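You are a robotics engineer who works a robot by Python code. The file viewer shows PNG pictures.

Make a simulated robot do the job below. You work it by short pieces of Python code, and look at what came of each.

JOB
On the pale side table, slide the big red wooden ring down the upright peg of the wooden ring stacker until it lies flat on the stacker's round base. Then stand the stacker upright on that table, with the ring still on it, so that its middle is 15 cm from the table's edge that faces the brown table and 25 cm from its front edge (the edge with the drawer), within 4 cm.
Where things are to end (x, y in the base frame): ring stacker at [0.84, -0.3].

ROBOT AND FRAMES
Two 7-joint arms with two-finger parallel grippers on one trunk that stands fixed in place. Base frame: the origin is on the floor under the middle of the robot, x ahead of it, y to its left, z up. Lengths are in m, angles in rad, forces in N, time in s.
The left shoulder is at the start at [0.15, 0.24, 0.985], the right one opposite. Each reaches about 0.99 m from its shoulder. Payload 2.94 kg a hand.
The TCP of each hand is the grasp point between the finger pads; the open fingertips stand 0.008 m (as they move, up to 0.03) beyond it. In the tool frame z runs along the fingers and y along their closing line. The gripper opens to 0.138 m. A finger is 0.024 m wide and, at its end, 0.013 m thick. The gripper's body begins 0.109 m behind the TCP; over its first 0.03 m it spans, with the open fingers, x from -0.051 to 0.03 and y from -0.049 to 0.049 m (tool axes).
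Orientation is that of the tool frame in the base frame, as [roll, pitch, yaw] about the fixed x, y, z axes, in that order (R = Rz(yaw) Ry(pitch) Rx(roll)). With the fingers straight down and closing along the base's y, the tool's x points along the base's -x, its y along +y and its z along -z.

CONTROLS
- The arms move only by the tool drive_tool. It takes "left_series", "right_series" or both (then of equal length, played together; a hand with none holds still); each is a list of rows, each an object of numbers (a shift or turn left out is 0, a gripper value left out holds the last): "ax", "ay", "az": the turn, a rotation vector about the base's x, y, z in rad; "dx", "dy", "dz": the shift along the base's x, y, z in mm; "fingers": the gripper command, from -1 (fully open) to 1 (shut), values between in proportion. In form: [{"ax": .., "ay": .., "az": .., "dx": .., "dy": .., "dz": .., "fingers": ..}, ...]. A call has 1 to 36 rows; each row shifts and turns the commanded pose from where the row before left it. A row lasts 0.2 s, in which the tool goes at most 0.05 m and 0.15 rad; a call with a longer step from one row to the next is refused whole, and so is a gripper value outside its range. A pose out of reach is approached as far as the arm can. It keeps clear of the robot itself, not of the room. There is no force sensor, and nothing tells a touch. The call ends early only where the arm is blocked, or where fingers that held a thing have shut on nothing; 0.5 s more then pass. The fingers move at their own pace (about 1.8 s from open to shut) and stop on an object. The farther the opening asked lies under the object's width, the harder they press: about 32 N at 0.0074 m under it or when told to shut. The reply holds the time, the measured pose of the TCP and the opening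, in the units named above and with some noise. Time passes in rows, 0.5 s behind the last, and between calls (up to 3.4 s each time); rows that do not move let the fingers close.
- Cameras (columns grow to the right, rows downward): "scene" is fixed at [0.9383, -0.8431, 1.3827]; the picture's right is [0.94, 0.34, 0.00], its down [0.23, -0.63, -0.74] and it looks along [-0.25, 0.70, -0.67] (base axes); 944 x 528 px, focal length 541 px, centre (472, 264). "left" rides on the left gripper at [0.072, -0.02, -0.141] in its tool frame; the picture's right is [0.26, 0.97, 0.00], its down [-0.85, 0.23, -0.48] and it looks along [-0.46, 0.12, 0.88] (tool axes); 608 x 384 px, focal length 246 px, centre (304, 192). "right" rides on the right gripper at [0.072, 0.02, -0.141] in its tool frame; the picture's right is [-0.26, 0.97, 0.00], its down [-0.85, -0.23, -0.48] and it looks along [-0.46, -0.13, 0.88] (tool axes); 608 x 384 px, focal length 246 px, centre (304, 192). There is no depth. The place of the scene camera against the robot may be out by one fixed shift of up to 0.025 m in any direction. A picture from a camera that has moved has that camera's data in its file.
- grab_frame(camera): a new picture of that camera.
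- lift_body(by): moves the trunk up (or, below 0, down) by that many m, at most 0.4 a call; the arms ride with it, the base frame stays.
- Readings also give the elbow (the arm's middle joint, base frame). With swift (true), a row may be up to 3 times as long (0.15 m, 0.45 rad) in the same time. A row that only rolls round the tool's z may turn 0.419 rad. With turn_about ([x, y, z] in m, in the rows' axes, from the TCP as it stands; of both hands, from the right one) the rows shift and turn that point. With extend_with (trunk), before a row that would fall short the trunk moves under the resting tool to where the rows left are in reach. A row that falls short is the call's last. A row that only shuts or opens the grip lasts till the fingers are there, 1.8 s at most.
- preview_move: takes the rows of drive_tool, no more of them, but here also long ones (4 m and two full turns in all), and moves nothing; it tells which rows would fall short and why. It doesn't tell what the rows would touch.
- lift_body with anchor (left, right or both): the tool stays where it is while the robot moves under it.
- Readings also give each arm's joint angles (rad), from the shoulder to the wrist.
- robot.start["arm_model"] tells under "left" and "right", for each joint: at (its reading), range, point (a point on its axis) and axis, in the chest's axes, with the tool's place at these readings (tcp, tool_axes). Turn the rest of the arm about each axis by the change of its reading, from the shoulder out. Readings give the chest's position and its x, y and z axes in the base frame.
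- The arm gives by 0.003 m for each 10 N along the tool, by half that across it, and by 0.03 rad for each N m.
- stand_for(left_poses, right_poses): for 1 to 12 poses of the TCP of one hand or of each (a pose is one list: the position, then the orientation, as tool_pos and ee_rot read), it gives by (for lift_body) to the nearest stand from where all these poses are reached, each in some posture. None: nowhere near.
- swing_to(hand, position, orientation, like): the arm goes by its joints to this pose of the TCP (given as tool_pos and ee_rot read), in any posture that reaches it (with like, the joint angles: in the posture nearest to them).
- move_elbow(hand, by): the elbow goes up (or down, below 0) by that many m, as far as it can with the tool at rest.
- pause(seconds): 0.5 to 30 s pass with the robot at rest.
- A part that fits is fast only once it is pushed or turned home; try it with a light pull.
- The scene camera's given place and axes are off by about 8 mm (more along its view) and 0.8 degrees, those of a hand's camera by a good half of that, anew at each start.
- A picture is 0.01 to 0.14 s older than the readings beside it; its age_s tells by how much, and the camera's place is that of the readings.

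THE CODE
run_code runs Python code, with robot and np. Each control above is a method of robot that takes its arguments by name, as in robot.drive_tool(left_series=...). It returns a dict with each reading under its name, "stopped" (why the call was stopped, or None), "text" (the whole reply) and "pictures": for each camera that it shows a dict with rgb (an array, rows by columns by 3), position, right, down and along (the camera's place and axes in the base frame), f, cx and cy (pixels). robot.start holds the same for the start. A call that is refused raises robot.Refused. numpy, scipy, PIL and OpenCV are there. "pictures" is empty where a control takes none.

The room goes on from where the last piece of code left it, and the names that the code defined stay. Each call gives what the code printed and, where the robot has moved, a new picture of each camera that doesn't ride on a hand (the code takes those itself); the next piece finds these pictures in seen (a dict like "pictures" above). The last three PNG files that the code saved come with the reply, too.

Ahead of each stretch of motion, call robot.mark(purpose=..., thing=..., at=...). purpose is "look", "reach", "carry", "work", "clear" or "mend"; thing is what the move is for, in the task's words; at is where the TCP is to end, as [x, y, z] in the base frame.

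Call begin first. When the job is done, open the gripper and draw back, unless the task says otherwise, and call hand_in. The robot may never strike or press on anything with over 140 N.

Request:
begin()

```text
The code runs in /workdir/runs/start0.
clock: 0.0
left_tool_pos: [0.6517, 0.1506, 1.0025]
left_ee_rot: [3.141, 0.0, 3.14]
left_grip_width: 0.1381
left_joint angles: [2.007, 1.011, -0.937, 1.672, 1.937, -2.011, 1.244]
left_elbow: [0.4626, 0.41, 1.1047]
right_tool_pos: [0.4442, -0.3521, 1.0254]
right_ee_rot: [3.141, 0.0, 3.14]
right_grip_width: 0.1377
right_joint angles: [1.965, 1.798, -0.784, 2.185, 2.374, -2.011, 1.101]
right_elbow: [0.2273, -0.5833, 1.1126]
trunk travel left (down, up): [-0.138, 0.596]
chest position: [0.1044, -0.0008, 0.9678]
chest axes: [[0.9575, -0.0002, -0.2884], [0.0002, 1.0, 0.0002], [0.2884, -0.0002, 0.9575]]
at 0 s; pictures: scene
```

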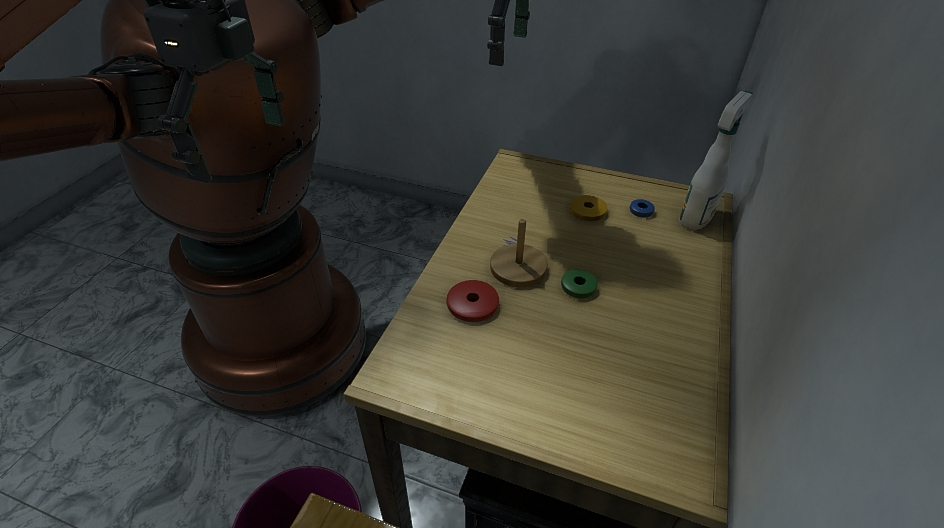

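```python
from PIL import Image
import cv2
print(robot.start.keys())
print(robot.start['text'] if 'text' in robot.start else '')
P0={}
for c in ['scene','left','right']:
    r=robot.grab_frame(camera=c)
    p=r['pictures'][c]; P0[c]=p
    print(c,{k:v for k,v in p.items() if k!='rgb'})
    im=Image.fromarray(p['rgb'])
    if c=='scene': im=im.crop((330,130,760,528)).resize((1290,1194),Image.LANCZOS)
    else: im=im.resize((1216,768),Image.LANCZOS)
    im.save(c+'.png')
print(robot.start['arm_model'])
```

```text
dict_keys(['stopped', 'text', 'clock', 'left_tool_pos', 'left_ee_rot', 'left_grip_width', 'left_joint angles', 'left_elbow', 'right_tool_pos', 'right_ee_rot', 'right_grip_width', 'right_joint angles', 'right_elbow', 'trunk travel left (down, up)', 'chest position', 'chest axes', 'pictures', 'arm_model'])
clock: 0.0
left_tool_pos: [0.6517, 0.1506, 1.0025]
left_ee_rot: [3.141, 0.0, 3.14]
left_grip_width: 0.1381
left_joint angles: [2.007, 1.011, -0.937, 1.672, 1.937, -2.011, 1.244]
left_elbow: [0.4626, 0.41, 1.1047]
right_tool_pos: [0.4442, -0.3521, 1.0254]
right_ee_rot: [3.141, 0.0, 3.14]
right_grip_width: 0.1377
right_joint angles: [1.965, 1.798, -0.784, 2.185, 2.374, -2.011, 1.101]
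right_elbow: [0.2273, -0.5833, 1.1126]
trunk travel left (down, up): [-0.138, 0.596]
chest position: [0.1044, -0.0008, 0.9678]
chest axes: [[0.9575, -0.0002, -0.2884], [0.0002, 1.0, 0.0002], [0.2884, -0.0002, 0.9575]]
scene {'position': array([ 0.9383, -0.8431,  1.3827]), 'right': array([0.9401, 0.3409, 0.    ]), 'down': array([ 0.2288, -0.6311, -0.7412]), 'along': array([-0.2527,  0.6968, -0.6713]), 'f': 541.1, 'cx': 472.0, 'cy': 264.0, 'age_s': 0.05}
left {'position': array([0.5802, 0.1316, 1.1443]), 'right': array([-0.2625,  0.9649,  0.0018]), 'down': array([0.8496, 0.2303, 0.4745]), 'along': array([ 0.4575,  0.1261, -0.8802]), 'f': 245.5, 'cx': 304.0, 'cy': 192.0, 'age_s': 0.037}
right {'position': array([ 0.3714, -0.3334,  1.1642]), 'right': array([ 0.2616,  0.9652, -0.002 ]), 'down': array([ 0.8488, -0.2289,  0.4765]), 'along': array([ 0.4595, -0.1264, -0.8791]), 'f': 245.5, 'cx': 304.0, 'cy': 192.0, 'age_s': 0.029}
{'left': {'at': [2.00678, 1.01072, -0.93707, 1.67255, 1.93749, -2.0101, 1.24407], 'range': [[-1.15192, 2.96706], [-0.40143, 2.56563], [-2.56563, 2.56563], [0.03491, 2.51327], [-2.86234, 2.86234], [-2.00713, 2.00713], [-3.00197, 3.00197]], 'point': [[0.0195, 0.1751, 0.0], [0.0393, 0.2398, 0.0297], [0.1165, 0.2992, 0.0857], [0.3037, 0.4122, 0.2337], [0.3432, 0.3315, 0.3055], [0.4391, 0.151, 0.4388], [0.455, 0.151, 0.3861]], 'axis': [[0.0001, -0.9554, -0.2954], [-0.4227, -0.2677, 0.8658], [-0.6868, -0.5287, -0.4988], [0.6907, -0.2612, -0.6743], [-0.1553, 0.8572, -0.491], [-0.9069, -0.3207, -0.2731], [-0.2884, 0.0001, 0.9575]], 'slides': [False, False, False, False, False, False, False], 'tcp': [0.5132, 0.151, 0.1927], 'tool_axes': [[-0.9575, 0.0002, -0.2884], [0.0002, 1.0, -0.0001], [0.2884, -0.0001, -0.9575]]}, 'right': {'at': [1.96594, 1.79717, -0.78383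, 2.18428, 2.37435, -2.0101, 1.1013], 'range': [[-1.15192, 2.96706], [-0.40143, 2.56563], [-2.56563, 2.56563], [0.03491, 2.51327], [-2.86234, 2.86234], [-2.00713, 2.00713], [-3.00197, 3.00197]], 'point': [[0.0195, -0.1748, 0.0001], [0.0397, -0.2398, 0.029], [0.0473, -0.3459, 0.0652], [0.077, -0.5831, 0.1771], [0.1154, -0.5123, 0.2592], [0.2346, -0.3521, 0.3993], [0.2504, -0.3522, 0.3467]], 'axis': [[-0.0002, -0.9553, 0.2957], [0.3853, -0.2729, -0.8815], [0.0677, -0.9443, 0.3219], [-0.9238, 0.0626, 0.3778], [0.2692, 0.8078, 0.5244], [0.854, -0.4519, 0.2577], [0.2885, -0.001, -0.9575]], 'slides': [False, False, False, False, False, False, False], 'tcp': [0.3087, -0.3523, 0.1533], 'tool_axes': [[-0.9575, -0.0006, -0.2885], [-0.0003, 1.0, -0.0011], [0.2885, -0.001, -0.9575]]}}
at 0 s; pictures: scene.png, left.png, right.png
```

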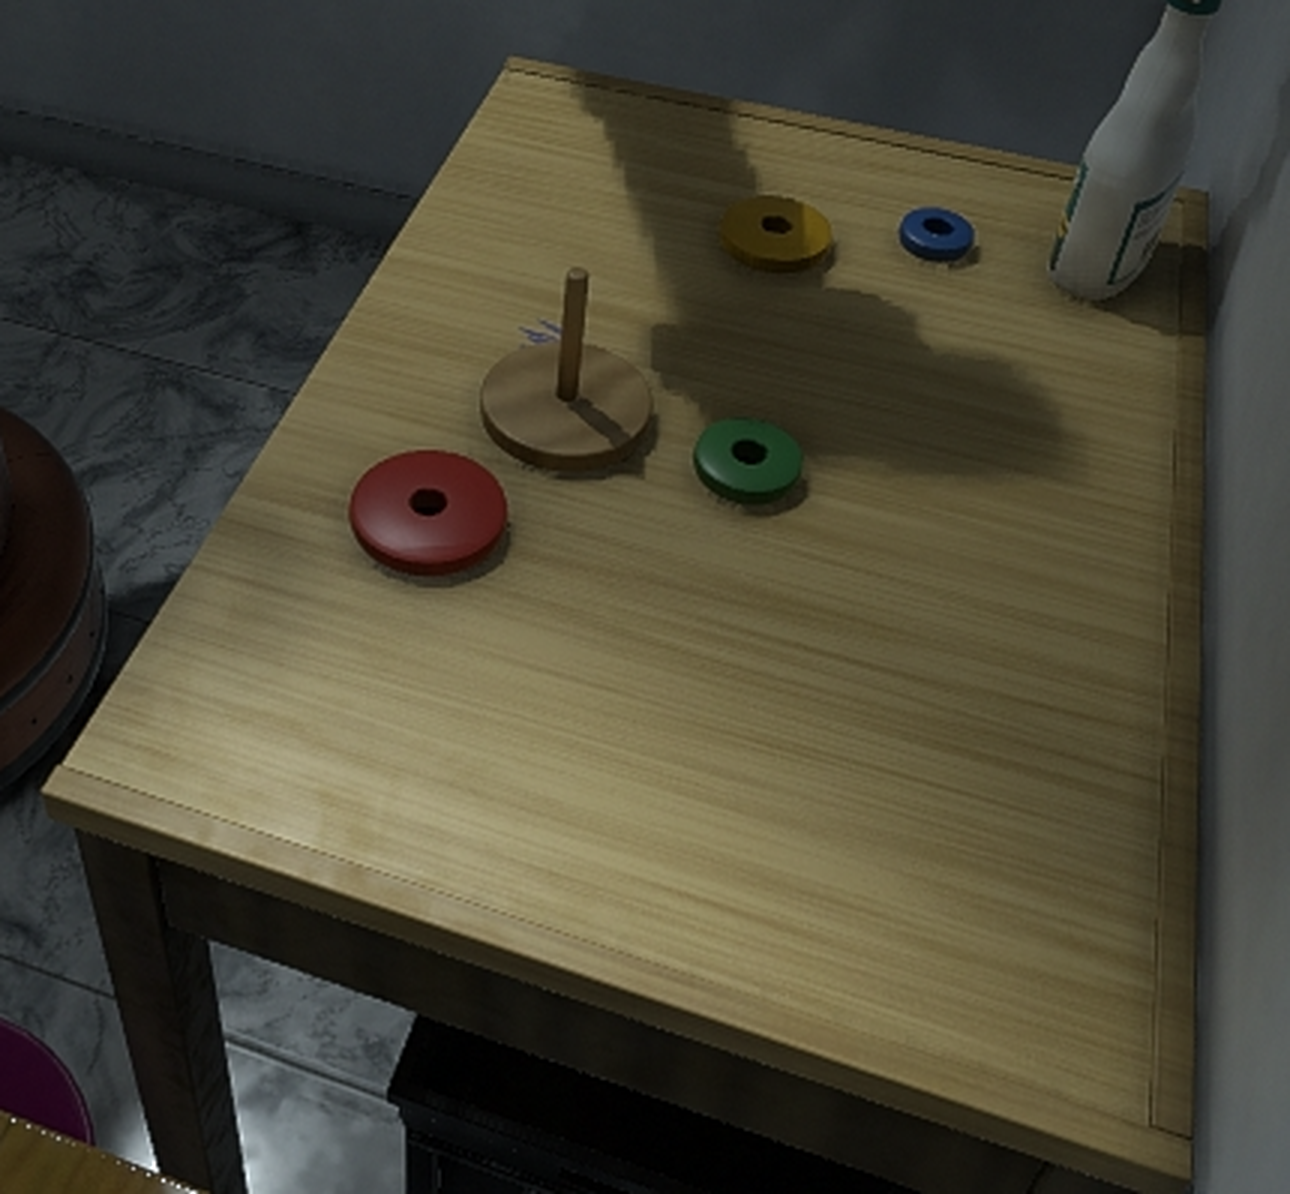

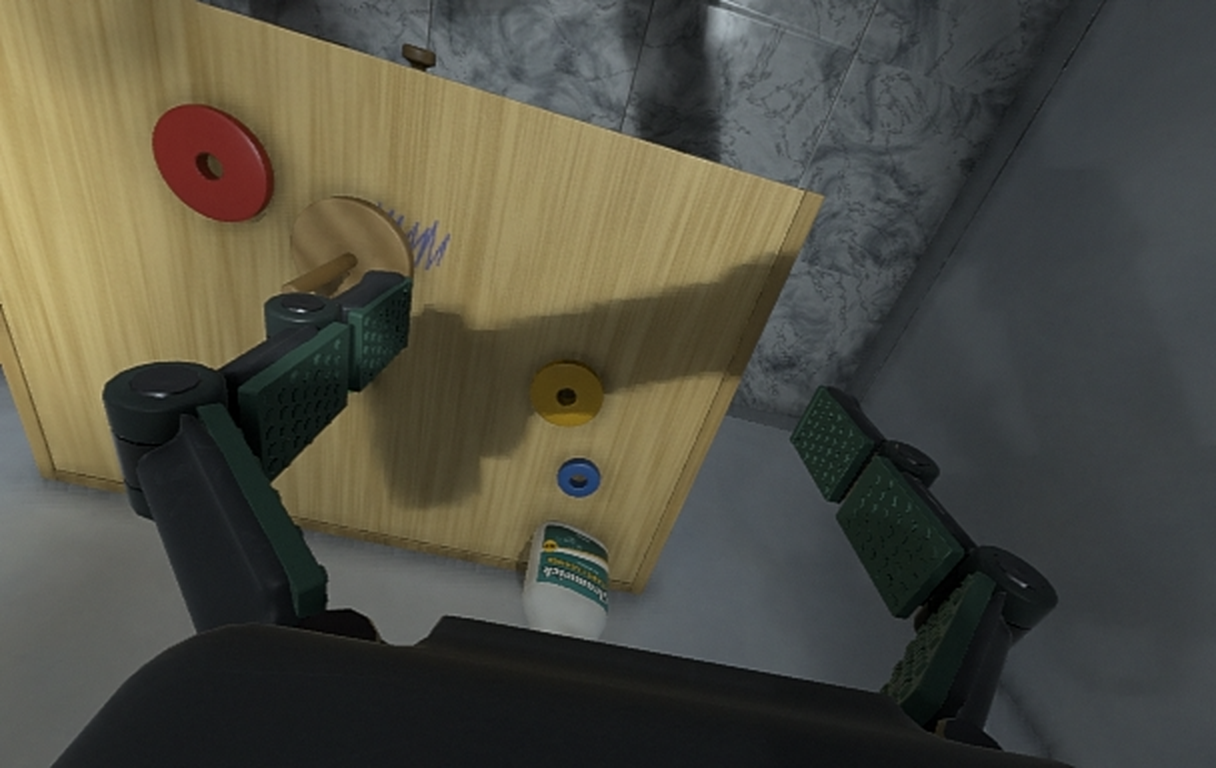

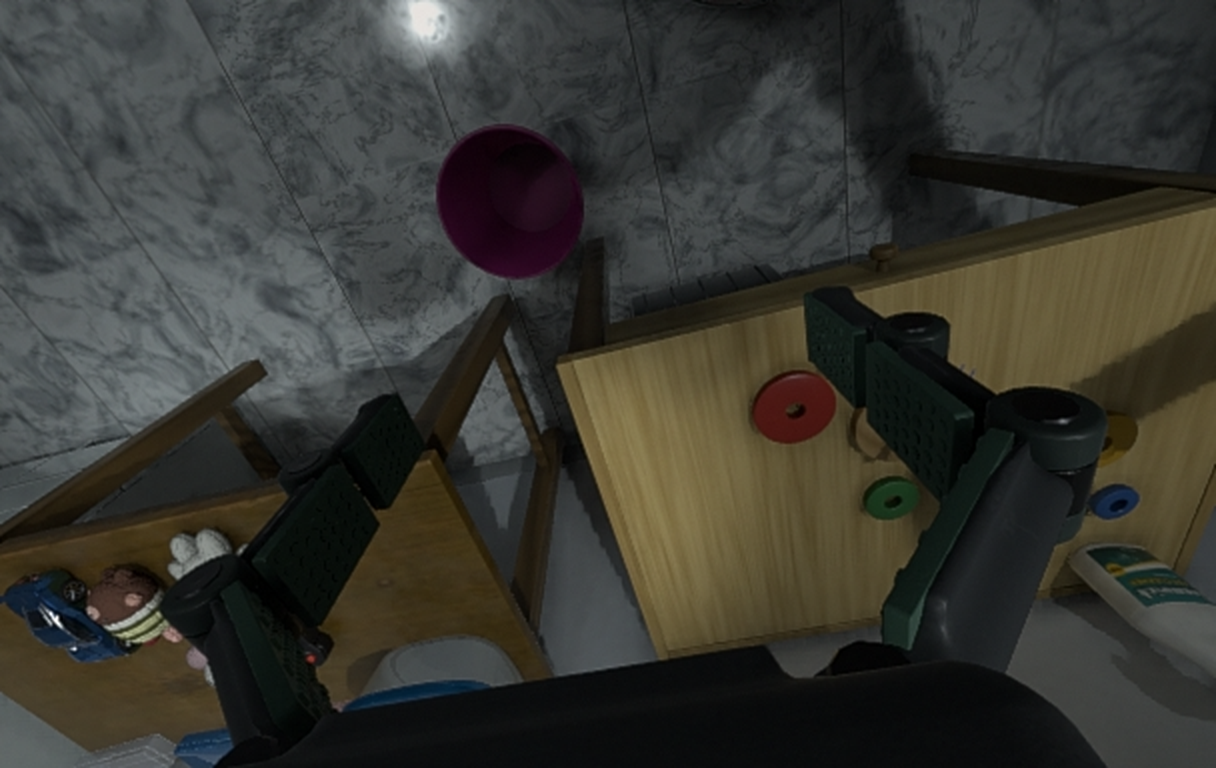

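```python
from scipy.optimize import least_squares
from scipy.spatial.transform import Rotation as Rot
def ray(p,u,v):
    d=p['along']+p['right']*(u-p['cx'])/p['f']+p['down']*(v-p['cy'])/p['f']
    return np.array(p['position']),d/np.linalg.norm(d)
def proj(p,X):
    d=np.array(X)-p['position']; z=d@p['along']
    return np.stack([p['cx']+p['f']*(d@p['right'])/z,p['cy']+p['f']*(d@p['down'])/z],-1)
def onz(p,u,v,z):
    o,d=ray(p,u,v); return o+d*(z-o[2])/d[2]
def tri(obs):
    A=np.zeros((3,3));b=np.zeros(3)
    for p,(u,v) in obs:
        o,d=ray(p,u,v);M=np.eye(3)-np.outer(d,d);A+=M;b+=M@o
    X=np.linalg.solve(A,b)
    return X,[np.round(proj(p,X)-uv,1) for p,uv in obs]
def crop(p,box,s,name,gain=1.0):
    a=np.clip(p['rgb'].astype(float)*gain,0,255).astype(np.uint8)
    im=Image.fromarray(a).crop(box); im=im.resize((im.width*s,im.height*s),Image.BICUBIC); im.save(name); return im
S=lambda u,v:(330+u/3,130+v/3)
H=lambda u,v:(u/2,v/2)
F={'FR':{'scene':S(45,790),'right':H(558,365)},
'FL':{'scene':S(510,58),'left':H(823,197)},
'BL':{'scene':S(1207,192),'left':H(641,592)},
'BR':{'scene':S(1190,1172),'left':H(46,478)},
'red':{'scene':S(428,501),'left':H(208,165),'right':H(796,410)},
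'yel':{'scene':S(777,224),'left':H(566,397)},
'blue':{'scene':S(937,226),'left':H(579,479),'right':H(1118,504)},
'green':{'scene':S(749,452),'right':H(893,500)},
'pegb':{'scene':S(567,394),'left':H(350,260)}}
for k,o in F.items():
    X,e=tri([(P0[c],uv) for c,uv in o.items()]); print(k,X.round(4),e)
crop(P0['scene'],(435,205,565,335),8,'a.png',1.3)
crop(P0['left'],(65,40,225,170),7,'b.png',1.2)
crop(P0['right'],(360,170,480,270),8,'c.png',1.6)
```

```text
FR [ 0.5892 -0.4525  0.6735] [array([ 0.8, -0.4]), array([-0.6, -0.3])]
FL [0.5877 0.3387 0.6667] [array([ 0.5, -0.1]), array([-0. , -0.7])]
BL [1.1509 0.3376 0.6609] [array([-0.3,  0.3]), array([0.1, 0.4])]
BR [ 1.1502 -0.4463  0.6548] [array([-0.3,  0.1]), array([0. , 0.2])]
red [ 0.7078 -0.1986  0.6799] [array([1., 1.]), array([-3.6,  1.1]), array([ 1.5, -2.6])]
yel [0.8495 0.1582 0.6792] [array([ 0., -0.]), array([-0.,  0.])]
blue [0.9625 0.1942 0.6777] [array([0.8, 1.1]), array([-2.4,  1.2]), array([ 3. , -2.1])]
green [ 0.8791 -0.0954  0.685 ] [array([-0.3,  0.4]), array([0.4, 0.3])]
pegb [ 0.7571 -0.073   0.6782] [array([ 0.2, -0. ]), array([-0.1, -0.3])]
at 0 s; pictures: a.png, b.png, c.png
```

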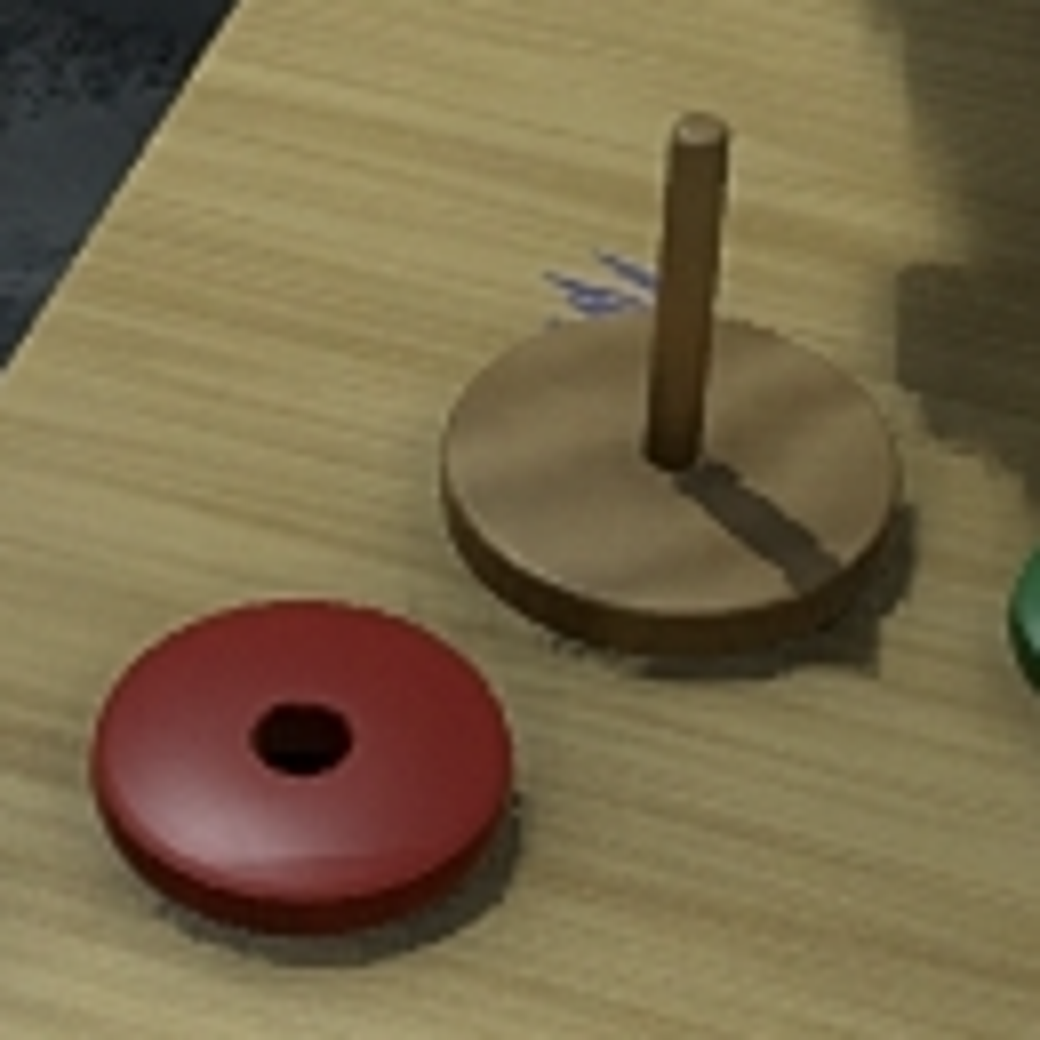

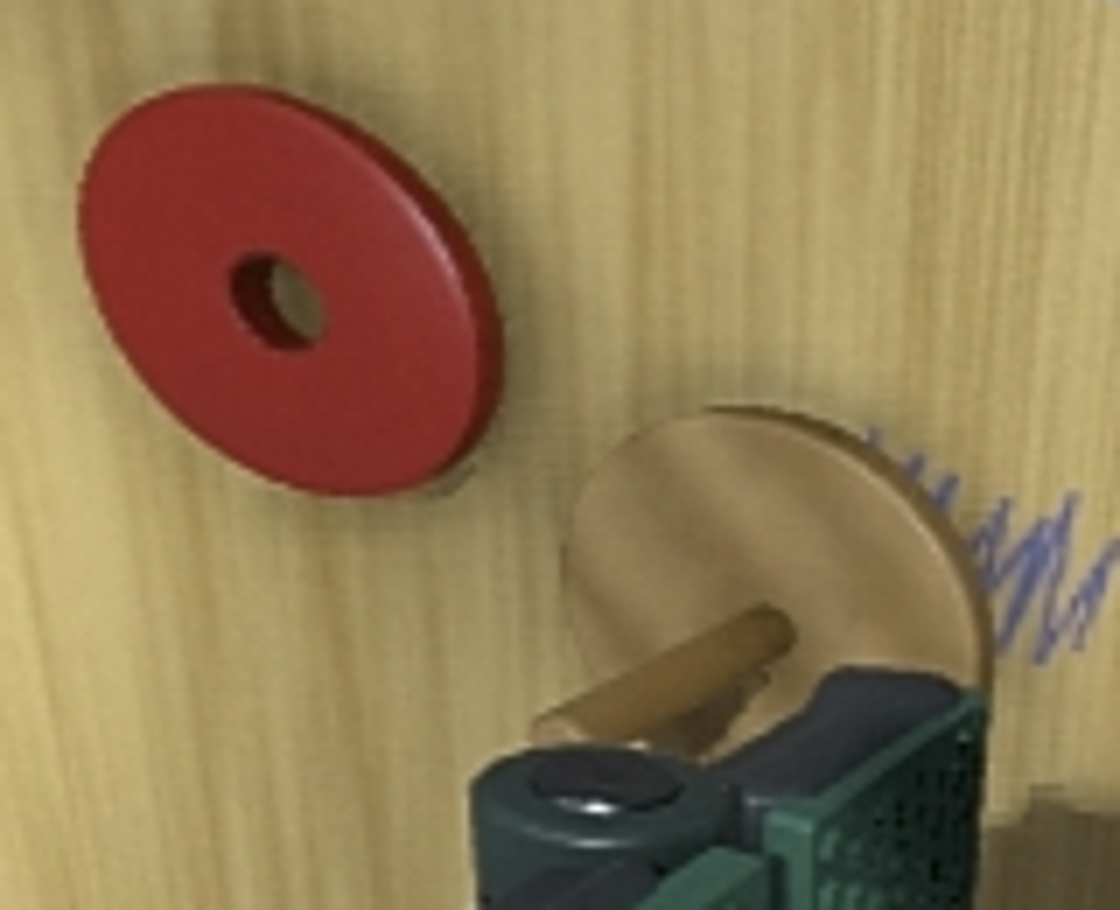

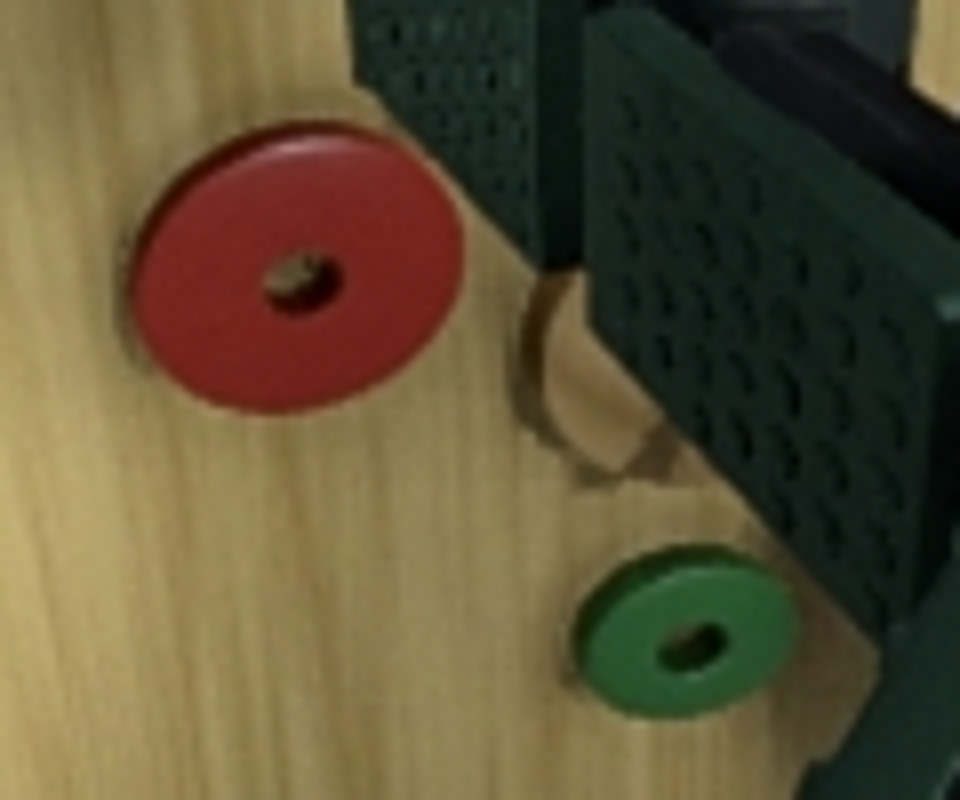

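```python
A_=lambda u,v:(435+u/8,205+v/8)
B_=lambda u,v:(65+u/7,40+v/7)
C_=lambda u,v:(360+u/8,170+v/8)
F['red']={'scene':A_(302,738),'left':B_(279,302),'right':C_(303,285)}
F['green']['right']=C_(692,647)
F['pegb']={'scene':A_(673,450),'left':B_(768,629)}
F['pegt']={'scene':A_(700,131)}
def adj(p,q):
    Rm=np.stack([p['right'],p['down'],p['along']],1)
    R2=Rm@Rot.from_rotvec(q[3:]).as_matrix()
    o=dict(p); o['position']=p['position']+Rm@q[:3]; o['right'],o['down'],o['along']=R2.T
    return o
names=list(F)
X0={k:(tri([(P0[c],uv) for c,uv in F[k].items()])[0] if len(F[k])>1 else np.array([.757,-.073,.78])) for k in names}
cams=['scene','left','right']
def res(x):
    Q={c:x[6*i:6*i+6] for i,c in enumerate(cams)}
    X={k:x[18+3*i:21+3*i] for i,k in enumerate(names)}
    r=[]
    for k in names:
        for c,uv in F[k].items(): r+=list((proj(adj(P0[c],Q[c]),X[k])-uv)/0.6)
    r+=list(Q['scene']/[.012,.012,.015,.01,.01,.01])
    for c in cams[1:]: r+=list(Q[c]/[.003,.003,.004,.006,.006,.006])
    for k in ['FL','BL','BR']: r.append((X[k][2]-X['FR'][2])/.0005)
    r+=list((X['pegt'][:2]-X['pegb'][:2])/.0003)
    r+=list((X['FL']-X['FR']-X['BL']+X['BR'])[:2]/.001)
    r.append((X['FL']-X['FR'])@(X['BR']-X['FR'])/.0005)
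    return np.array(r)
s=least_squares(res,np.r_[np.zeros(18),np.concatenate([X0[k] for k in names])])
print(s.cost); print(s.x[:18].reshape(3,6).round(4))
cov=np.linalg.inv(s.jac.T@s.jac); sd=np.sqrt(np.diag(cov))
for i,k in enumerate(names): print(k,s.x[18+3*i:21+3*i].round(4),sd[18+3*i:21+3*i].round(4))
Q0={c:s.x[6*i:6*i+6] for i,c in enumerate(cams)}
sc=adj(P0['scene'],Q0['scene'])
zr=s.x[18+3*names.index('red')+2]; zb=s.x[18+3*names.index('pegb')+2]; zt=s.x[18+3*names.index('pegt')+2]
d=lambda a,b,z:np.linalg.norm(onz(sc,*A_(*a),z)-onz(sc,*A_(*b),z))
print('ring',d((91,765),(515,765),zr-.008),'hole',d((250,738),(354,738),zr),'base',d((442,470),(902,470),zb),'peg',d((669,140),(730,140),zt))
cur=np.array(robot.start['right_tool_pos'])
def row(d,rv=(0,0,0),f=None):
    o=dict(dx=float(d[0]*1e3),dy=float(d[1]*1e3),dz=float(d[2]*1e3),ax=float(rv[0]),ay=float(rv[1]),az=float(rv[2]))
    if f is not None:o['fingers']=float(f)
    return o
W=[cur,[.708,-.199,.82],[.708,-.199,.685],[.708,-.199,.83],[.757,-.073,.83],[.757,-.073,.70],[.757,-.073,.79],[.84,-.3,.79],[.84,-.3,.75],[.84,-.3,.88]]
W=np.array(W)
rows=[row(W[i+1]-W[i],(0,0,np.pi/4 if i==0 else 0)) for i in range(len(W)-1)]
print(robot.preview_move(right_series=rows)['text'])
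```

```text
3.4340005928406123
[[ 0.0032  0.0011 -0.0005 -0.0037  0.0027 -0.0036]
 [-0.0015  0.0018 -0.     -0.0046 -0.005  -0.0043]
 [ 0.0005 -0.0024 -0.0007  0.0045  0.0045 -0.0004]]
FR [ 0.5911 -0.4495  0.6608] [0.0034 0.0041 0.0061]
FL [0.5931 0.3379 0.6608] [0.0035 0.0052 0.0062]
BL [1.1582 0.3363 0.6607] [0.0073 0.0058 0.0061]
BR [ 1.1561 -0.4509  0.6608] [0.0073 0.0046 0.0062]
red [ 0.7123 -0.1986  0.6769] [0.0036 0.0029 0.0056]
yel [0.8565 0.1554 0.6773] [0.0047 0.0039 0.006 ]
blue [0.9671 0.1968 0.6746] [0.0056 0.0043 0.0061]
green [ 0.8858 -0.0874  0.6752] [0.0048 0.0034 0.0061]
pegb [ 0.7642 -0.0778  0.6781] [0.0039 0.0029 0.0058]
pegt [ 0.7642 -0.0778  0.7761] [0.0039 0.0029 0.0051]
ring 0.09650443611457833 hole 0.023555268090171538 base 0.11119775653618522 peg 0.01385391672783845
every row is in reach
at 0 s; pictures: scene
```

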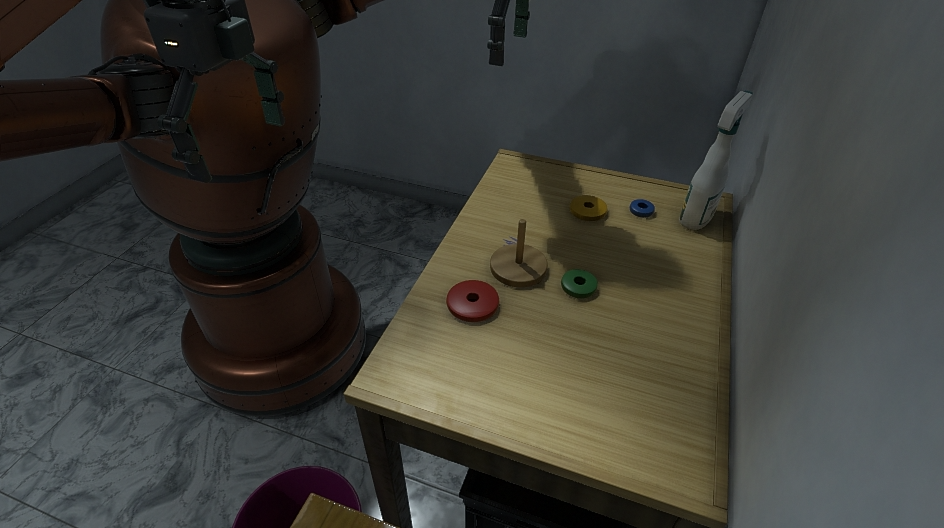

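```python
def Rof(r,h='right'): return Rot.from_euler('xyz',r[h+'_ee_rot'])
Rdown=Rot.from_matrix(np.diag([-1.,1,-1]))
Rg=Rot.from_rotvec([0,0,np.pi/4])*Rdown
def ease(n):
    t=np.linspace(0,1,n+1); return t*t*(3-2*t)
def line(d,n,rv=(0,0,0),f=None):
    e=np.diff(ease(n)); return [row(np.array(d)*k,np.array(rv)*k,f) for k in e]
def show(r):
    print('stopped',r['stopped'],'t',r['clock'])
    for k in ['right_tool_pos','right_ee_rot','right_grip_width','right_joint angles','right_elbow','left_tool_pos']: print(k,r[k])
LOG=[]
def snap():
    o={}
    for c in ['scene','left','right']:
        r=robot.grab_frame(camera=c); o[c]=r['pictures'][c]; o[c+'_r']={k:v for k,v in r.items() if k!='pictures'}
    LOG.append(o); return o
goal=np.array([.712,-.199,.785])
robot.mark(purpose='reach',thing='big red wooden ring',at=[.712,-.199,.685])
r=robot.drive_tool(right_series=line(goal-cur,14,(Rg*Rof(robot.start).inv()).as_rotvec()))
show(r)
P1=snap()
crop(P1['right'],(0,0,608,384),2,'a.png',1.3)
crop(P1['left'],(0,0,304,192),4,'b.png',1.2)
```

```text
stopped None t 3.5
right_tool_pos [0.7122, -0.1985, 0.7844]
right_ee_rot [3.136, 0.002, -2.351]
right_grip_width 0.1377
right_joint angles [1.655, 1.037, -1.068, 1.731, 1.63, -1.707, 0.274]
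right_elbow [0.4598, -0.4511, 0.9939]
left_tool_pos [0.6516, 0.1509, 1.0024]
at 3 s; pictures: scene, a.png, b.png
```

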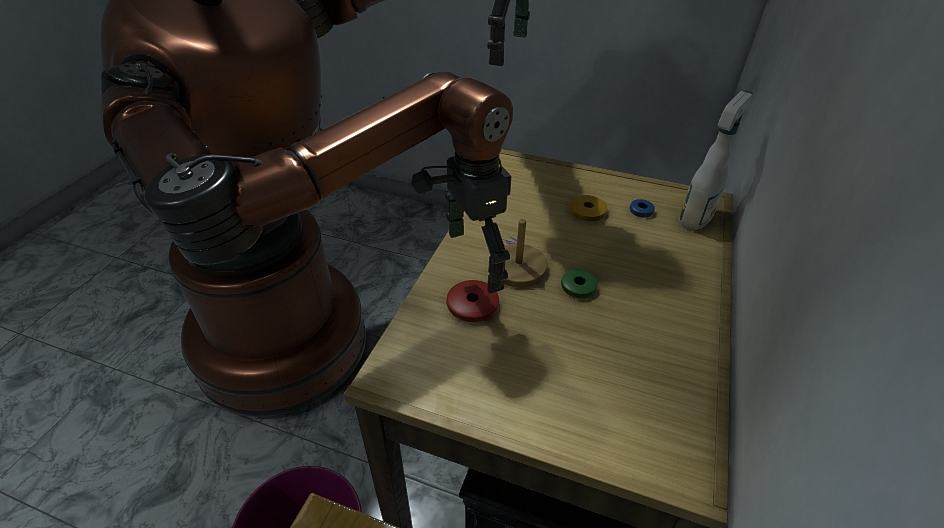

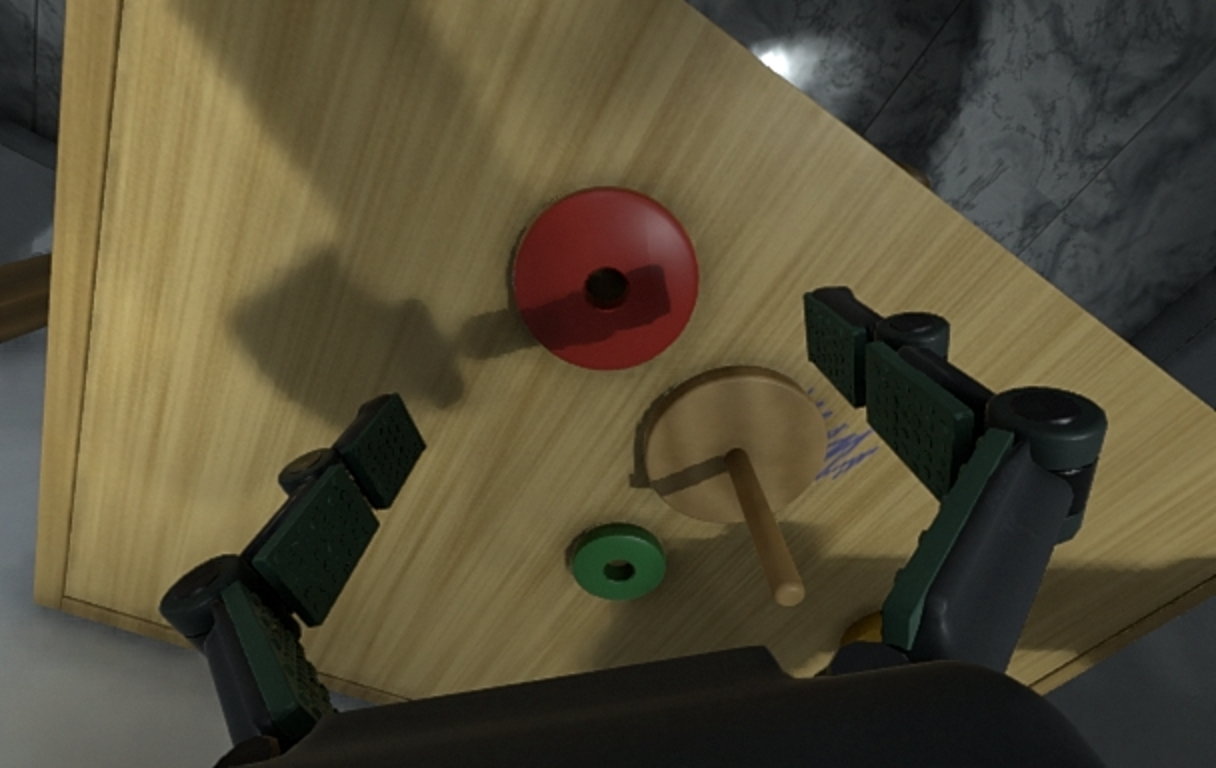

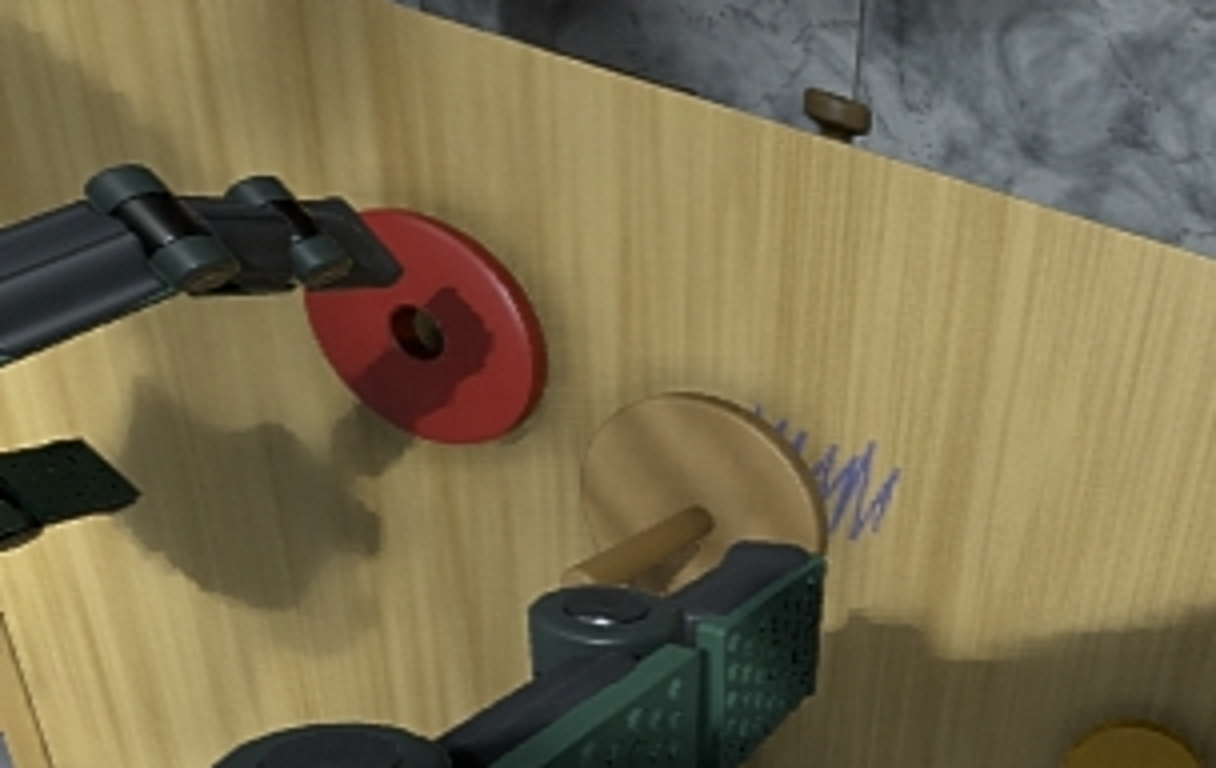

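```python
crop(P1['right'],(245,85,445,315),5,'a.png',1.6)
crop(P1['scene'],(430,190,560,330),8,'b.png',2.0)
crop(P1['right'],(160,130,450,270),5,'c.png',2.5)
T1=np.array(P1['right_r']['right_tool_pos']);R1=Rof(P1['right_r'])
for sx in (1,-1):
  for sy in (1,-1):
    X=T1+R1.apply([.012*sx,.069*sy,.008])
    print(sx,sy,[proj(adj(P1[c],Q0[c]),X).round(1) for c in cams],proj(P1['right'],X).round(1))
for i in range(4):
    r=robot.grab_frame(camera='right');p=r['pictures']['right'];print(r['right_tool_pos'],r['right_ee_rot'],p['position'],p['along'],r['clock'])
```

```text
Traceback (most recent call last):
  File "code5", line 5, in <module>
    T1=np.array(P1['right_r']['right_tool_pos']);R1=Rof(P1['right_r'])
                ~~~~~~~~~~~~~^^^^^^^^^^^^^^^^^^
KeyError: 'right_tool_pos'
at 3 s; pictures: a.png, b.png, c.png
```

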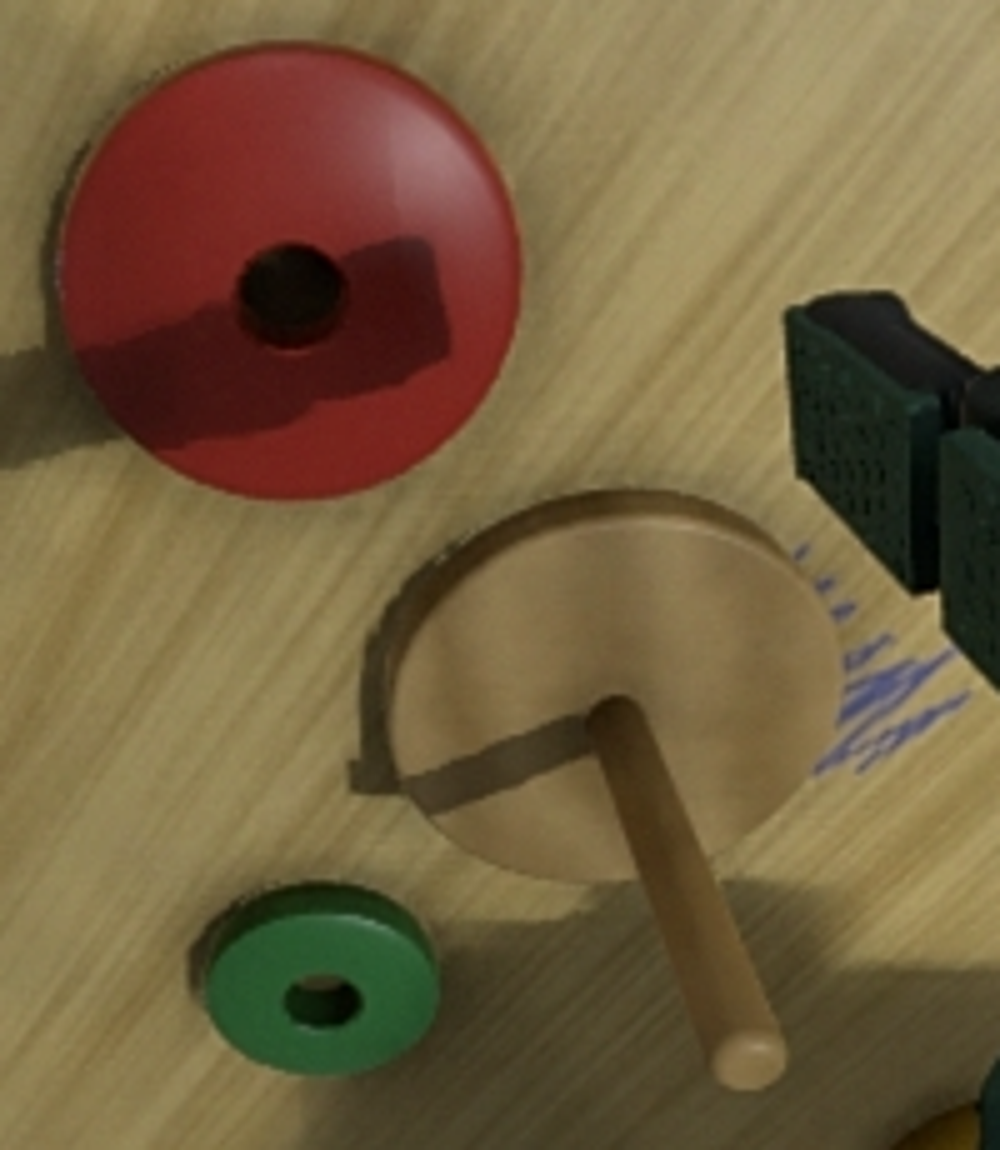

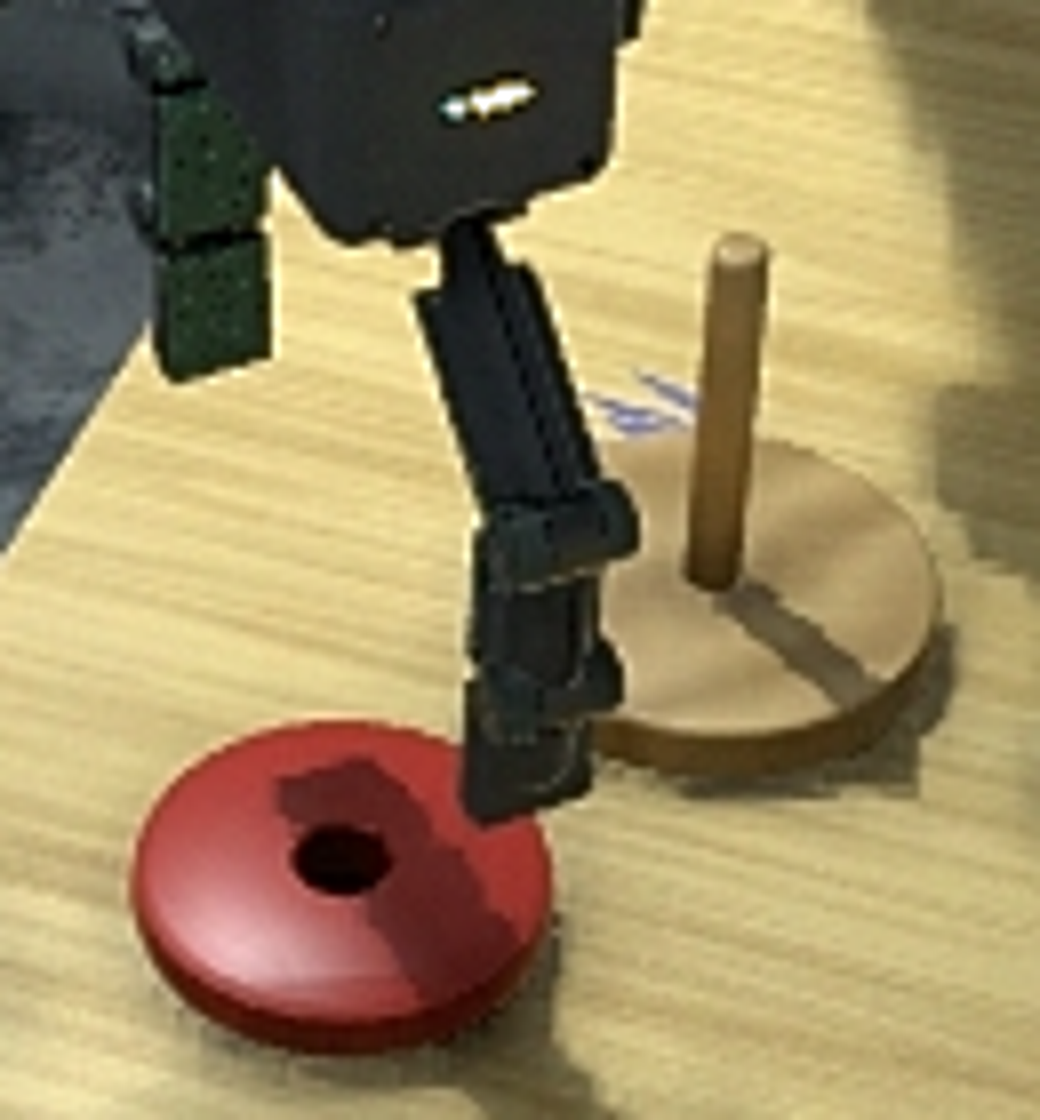

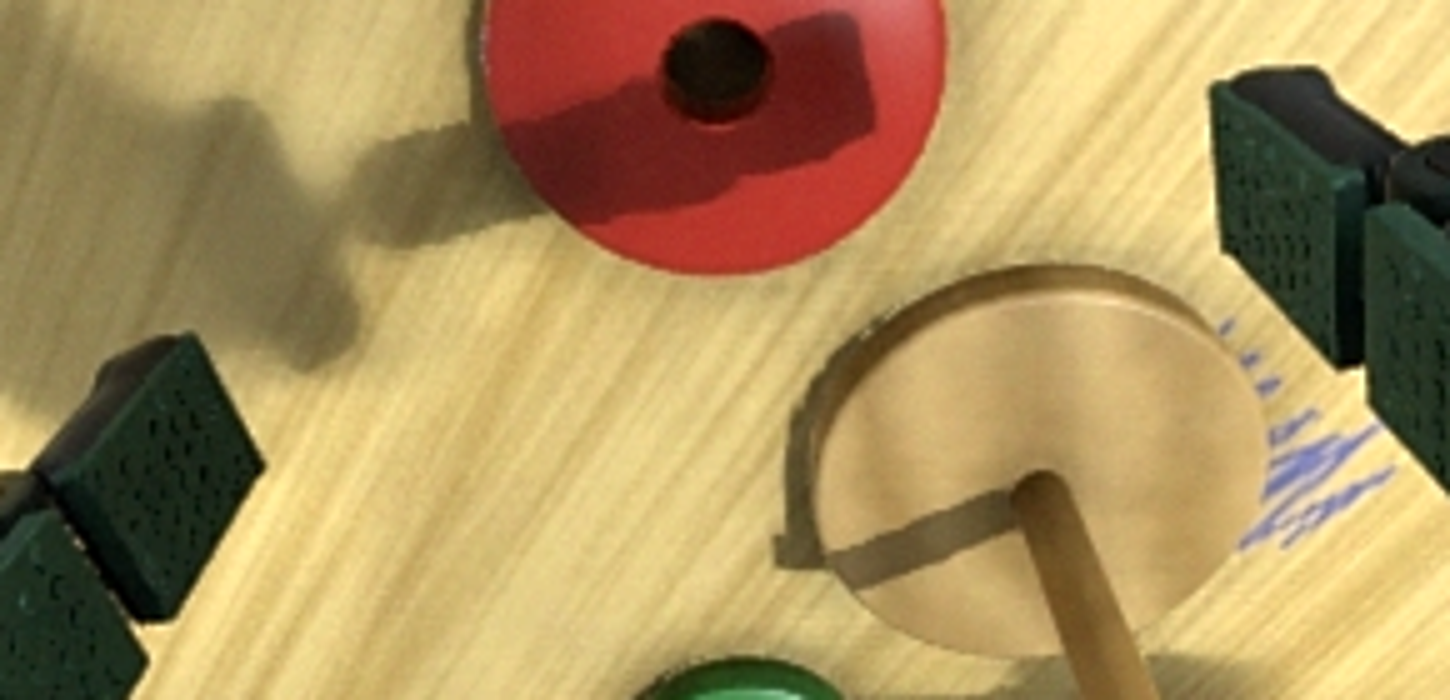

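```python
r1=r
T1=np.array(r1['right_tool_pos']);R1=Rof(r1)
for sx in (1,-1):
  for sy in (1,-1):
    X=T1+R1.apply([.012*sx,.069*sy,.008])
    print(sx,sy,[proj(adj(P1[c],Q0[c]),X).round(1) for c in cams],proj(P1['right'],X).round(1))
D_=lambda u,v:(245+u/5,85+v/5)
E_=lambda u,v:(430+u/8,190+v/8)
G_=lambda u,v:(160+u/5,130+v/5)
V={'scene':('scene',P0['scene']),'left':('left',P0['left']),'right':('right',P0['right']),'r1':('right',P1['right'])}
F['red']['r1']=D_(291,296);F['green']['r1']=D_(323,1001);F['pegb']['r1']=D_(615,720);F['pegt']['r1']=D_(750,1063);F['BR']['r1']=H(35,604)
# fingertip pad corners: (view, tool pose, sx, sy, uv)
TIPS=[('r1',1,1,G_(1210,86)),('r1',-1,1,G_(1221,251)),('r1',1,-1,G_(193,333)),('r1',-1,-1,G_(266,466)),
('scene',1,1,E_(176,385)),('scene',-1,1,E_(274,357)),('left',-1,-1,(141/4,494/4)),('left',1,-1,(82/4,440/4))]
def BA(verbose=True):
    names=list(F); vs=[v for v in V if v!='scene']; n0=18+6*len(vs)
    def unpack(x):
        Q={c:x[6*i:6*i+6] for i,c in enumerate(cams)}
        N={v:x[18+6*i:24+6*i] for i,v in enumerate(vs)}
        C={v:adj(V[v][1],Q[V[v][0]]+N.get(v,0)) for v in V}
        X={k:x[n0+3*i:n0+3+3*i] for i,k in enumerate(names)}
        return Q,N,C,X
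    def res(x):
        Q,N,C,X=unpack(x); r=[]
        for k in names:
            for c,uv in F[k].items(): r+=list((proj(C[c],X[k])-uv)/0.5)
        w=x[-3:]
        for v,sx,sy,uv in TIPS: r+=list((proj(C[v],T1+R1.apply([(.012+w[0])*sx,(.069+w[1])*sy,.008+w[2]]))-uv)/.7)
        r+=list(w/[.001,.0007,.0007])
        r+=list(Q['scene']/[.012,.012,.015,.01,.01,.01])
        for c in cams[1:]: r+=list(Q[c]/[.003,.003,.004,.006,.006,.006])
        for v in vs: r+=list(N[v]/[.0004,.0004,.0004,.0015,.0015,.0015])
        for k in ['FL','BL','BR']: r.append((X[k][2]-X['FR'][2])/.0005)
        r+=list((X['pegt'][:2]-X['pegb'][:2])/.0003)
        r+=list((X['FL']-X['FR']-X['BL']+X['BR'])[:2]/.001)
        r.append((X['FL']-X['FR'])@(X['BR']-X['FR'])/.0005)
        return np.array(r)
    s=least_squares(res,np.r_[np.zeros(n0),np.concatenate([X0[k] for k in names]),0,0,0])
    Q,N,C,X=unpack(s.x); sd=np.sqrt(np.diag(np.linalg.inv(s.jac.T@s.jac)))
    if verbose:
        print('cost',s.cost,len(s.fun)-len(s.x),'max',np.abs(s.fun).max(),s.x[-3:].round(4))
        for c in cams: print(c,Q[c].round(4))
        for i,k in enumerate(names): print(k,X[k].round(4),sd[n0+3*i:n0+3+3*i].round(4))
    return Q,C,X
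Q,C,X=BA()
def circ(c,rad,n=72):
    a=np.linspace(0,2*np.pi,n,endpoint=False); return np.array(c)+rad*np.c_[np.cos(a),np.sin(a),0*a]
from PIL import ImageDraw
def overlay(p,box,s,name,curves,gain=1.5):
    im=crop(p,box,s,name,gain); dr=ImageDraw.Draw(im)
    for pts,col in curves:
        for u,v in (proj(p,np.atleast_2d(pts))-box[:2])*s: dr.ellipse([u-1.5,v-1.5,u+1.5,v+1.5],fill=col)
    im.save(name)
zt=X['FR'][2]
cv=[(circ(X['red'],.0115,24),'cyan'),(circ(X['red']-[0,0,.004],.048),'cyan'),(circ([*X['red'][:2],zt+.003],.048),'yellow'),(circ(X['pegb'],.0555),'cyan'),(circ([*X['pegb'][:2],zt],.0555),'yellow'),(circ(X['pegt'],.007,16),'cyan')]
overlay(C['scene'],(435,205,565,335),8,'a.png',cv)
overlay(C['r1'],(245,85,445,315),5,'b.png',cv)
```

```text
1 1 [array([450. , 234.2]), array([77.7, 52.9]), array([405.1, 146.9])] [407.6 141.6]
1 -1 [array([484.7, 284.2]), array([ 16.9, 107.7]), array([204.1, 196.7])] [205.7 192.2]
-1 1 [array([462.4, 230.6]), array([93.3, 70.6]), array([407.6, 180.3])] [410.1 175.5]
-1 -1 [array([498. , 279.7]), array([ 32.7, 122.2]), array([218.5, 224. ])] [220.1 219.7]
cost 7.553968359431443 46 max 1.4132395454780893 [-0.0004 -0.0001 -0.0001]
scene [ 0.0003 -0.0056  0.0108 -0.0032  0.0024 -0.004 ]
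left [-0.0023 -0.0002 -0.0018 -0.0042 -0.0064 -0.0043]
right [ 0.0026 -0.0025  0.0014  0.0028  0.0085 -0.0025]
FR [ 0.5891 -0.4441  0.6694] [0.0012 0.0012 0.0016]
FL [0.5909 0.332  0.6695] [0.0016 0.0026 0.0017]
BL [1.1471 0.3304 0.6693] [0.0026 0.0026 0.0017]
BR [ 1.1455 -0.4452  0.6694] [0.0021 0.0016 0.0016]
red [ 0.7085 -0.1969  0.6845] [0.0006 0.0005 0.0013]
yel [0.8501 0.1526 0.6853] [0.0015 0.0018 0.0019]
blue [0.959  0.1935 0.6826] [0.0019 0.002  0.002 ]
green [ 0.879  -0.0868  0.6831] [0.0013 0.0012 0.0018]
pegb [ 0.7593 -0.0772  0.6858] [0.0006 0.0008 0.0014]
pegt [ 0.7593 -0.0772  0.7825] [0.0006 0.0008 0.0012]
at 3 s; pictures: a.png, b.png
```

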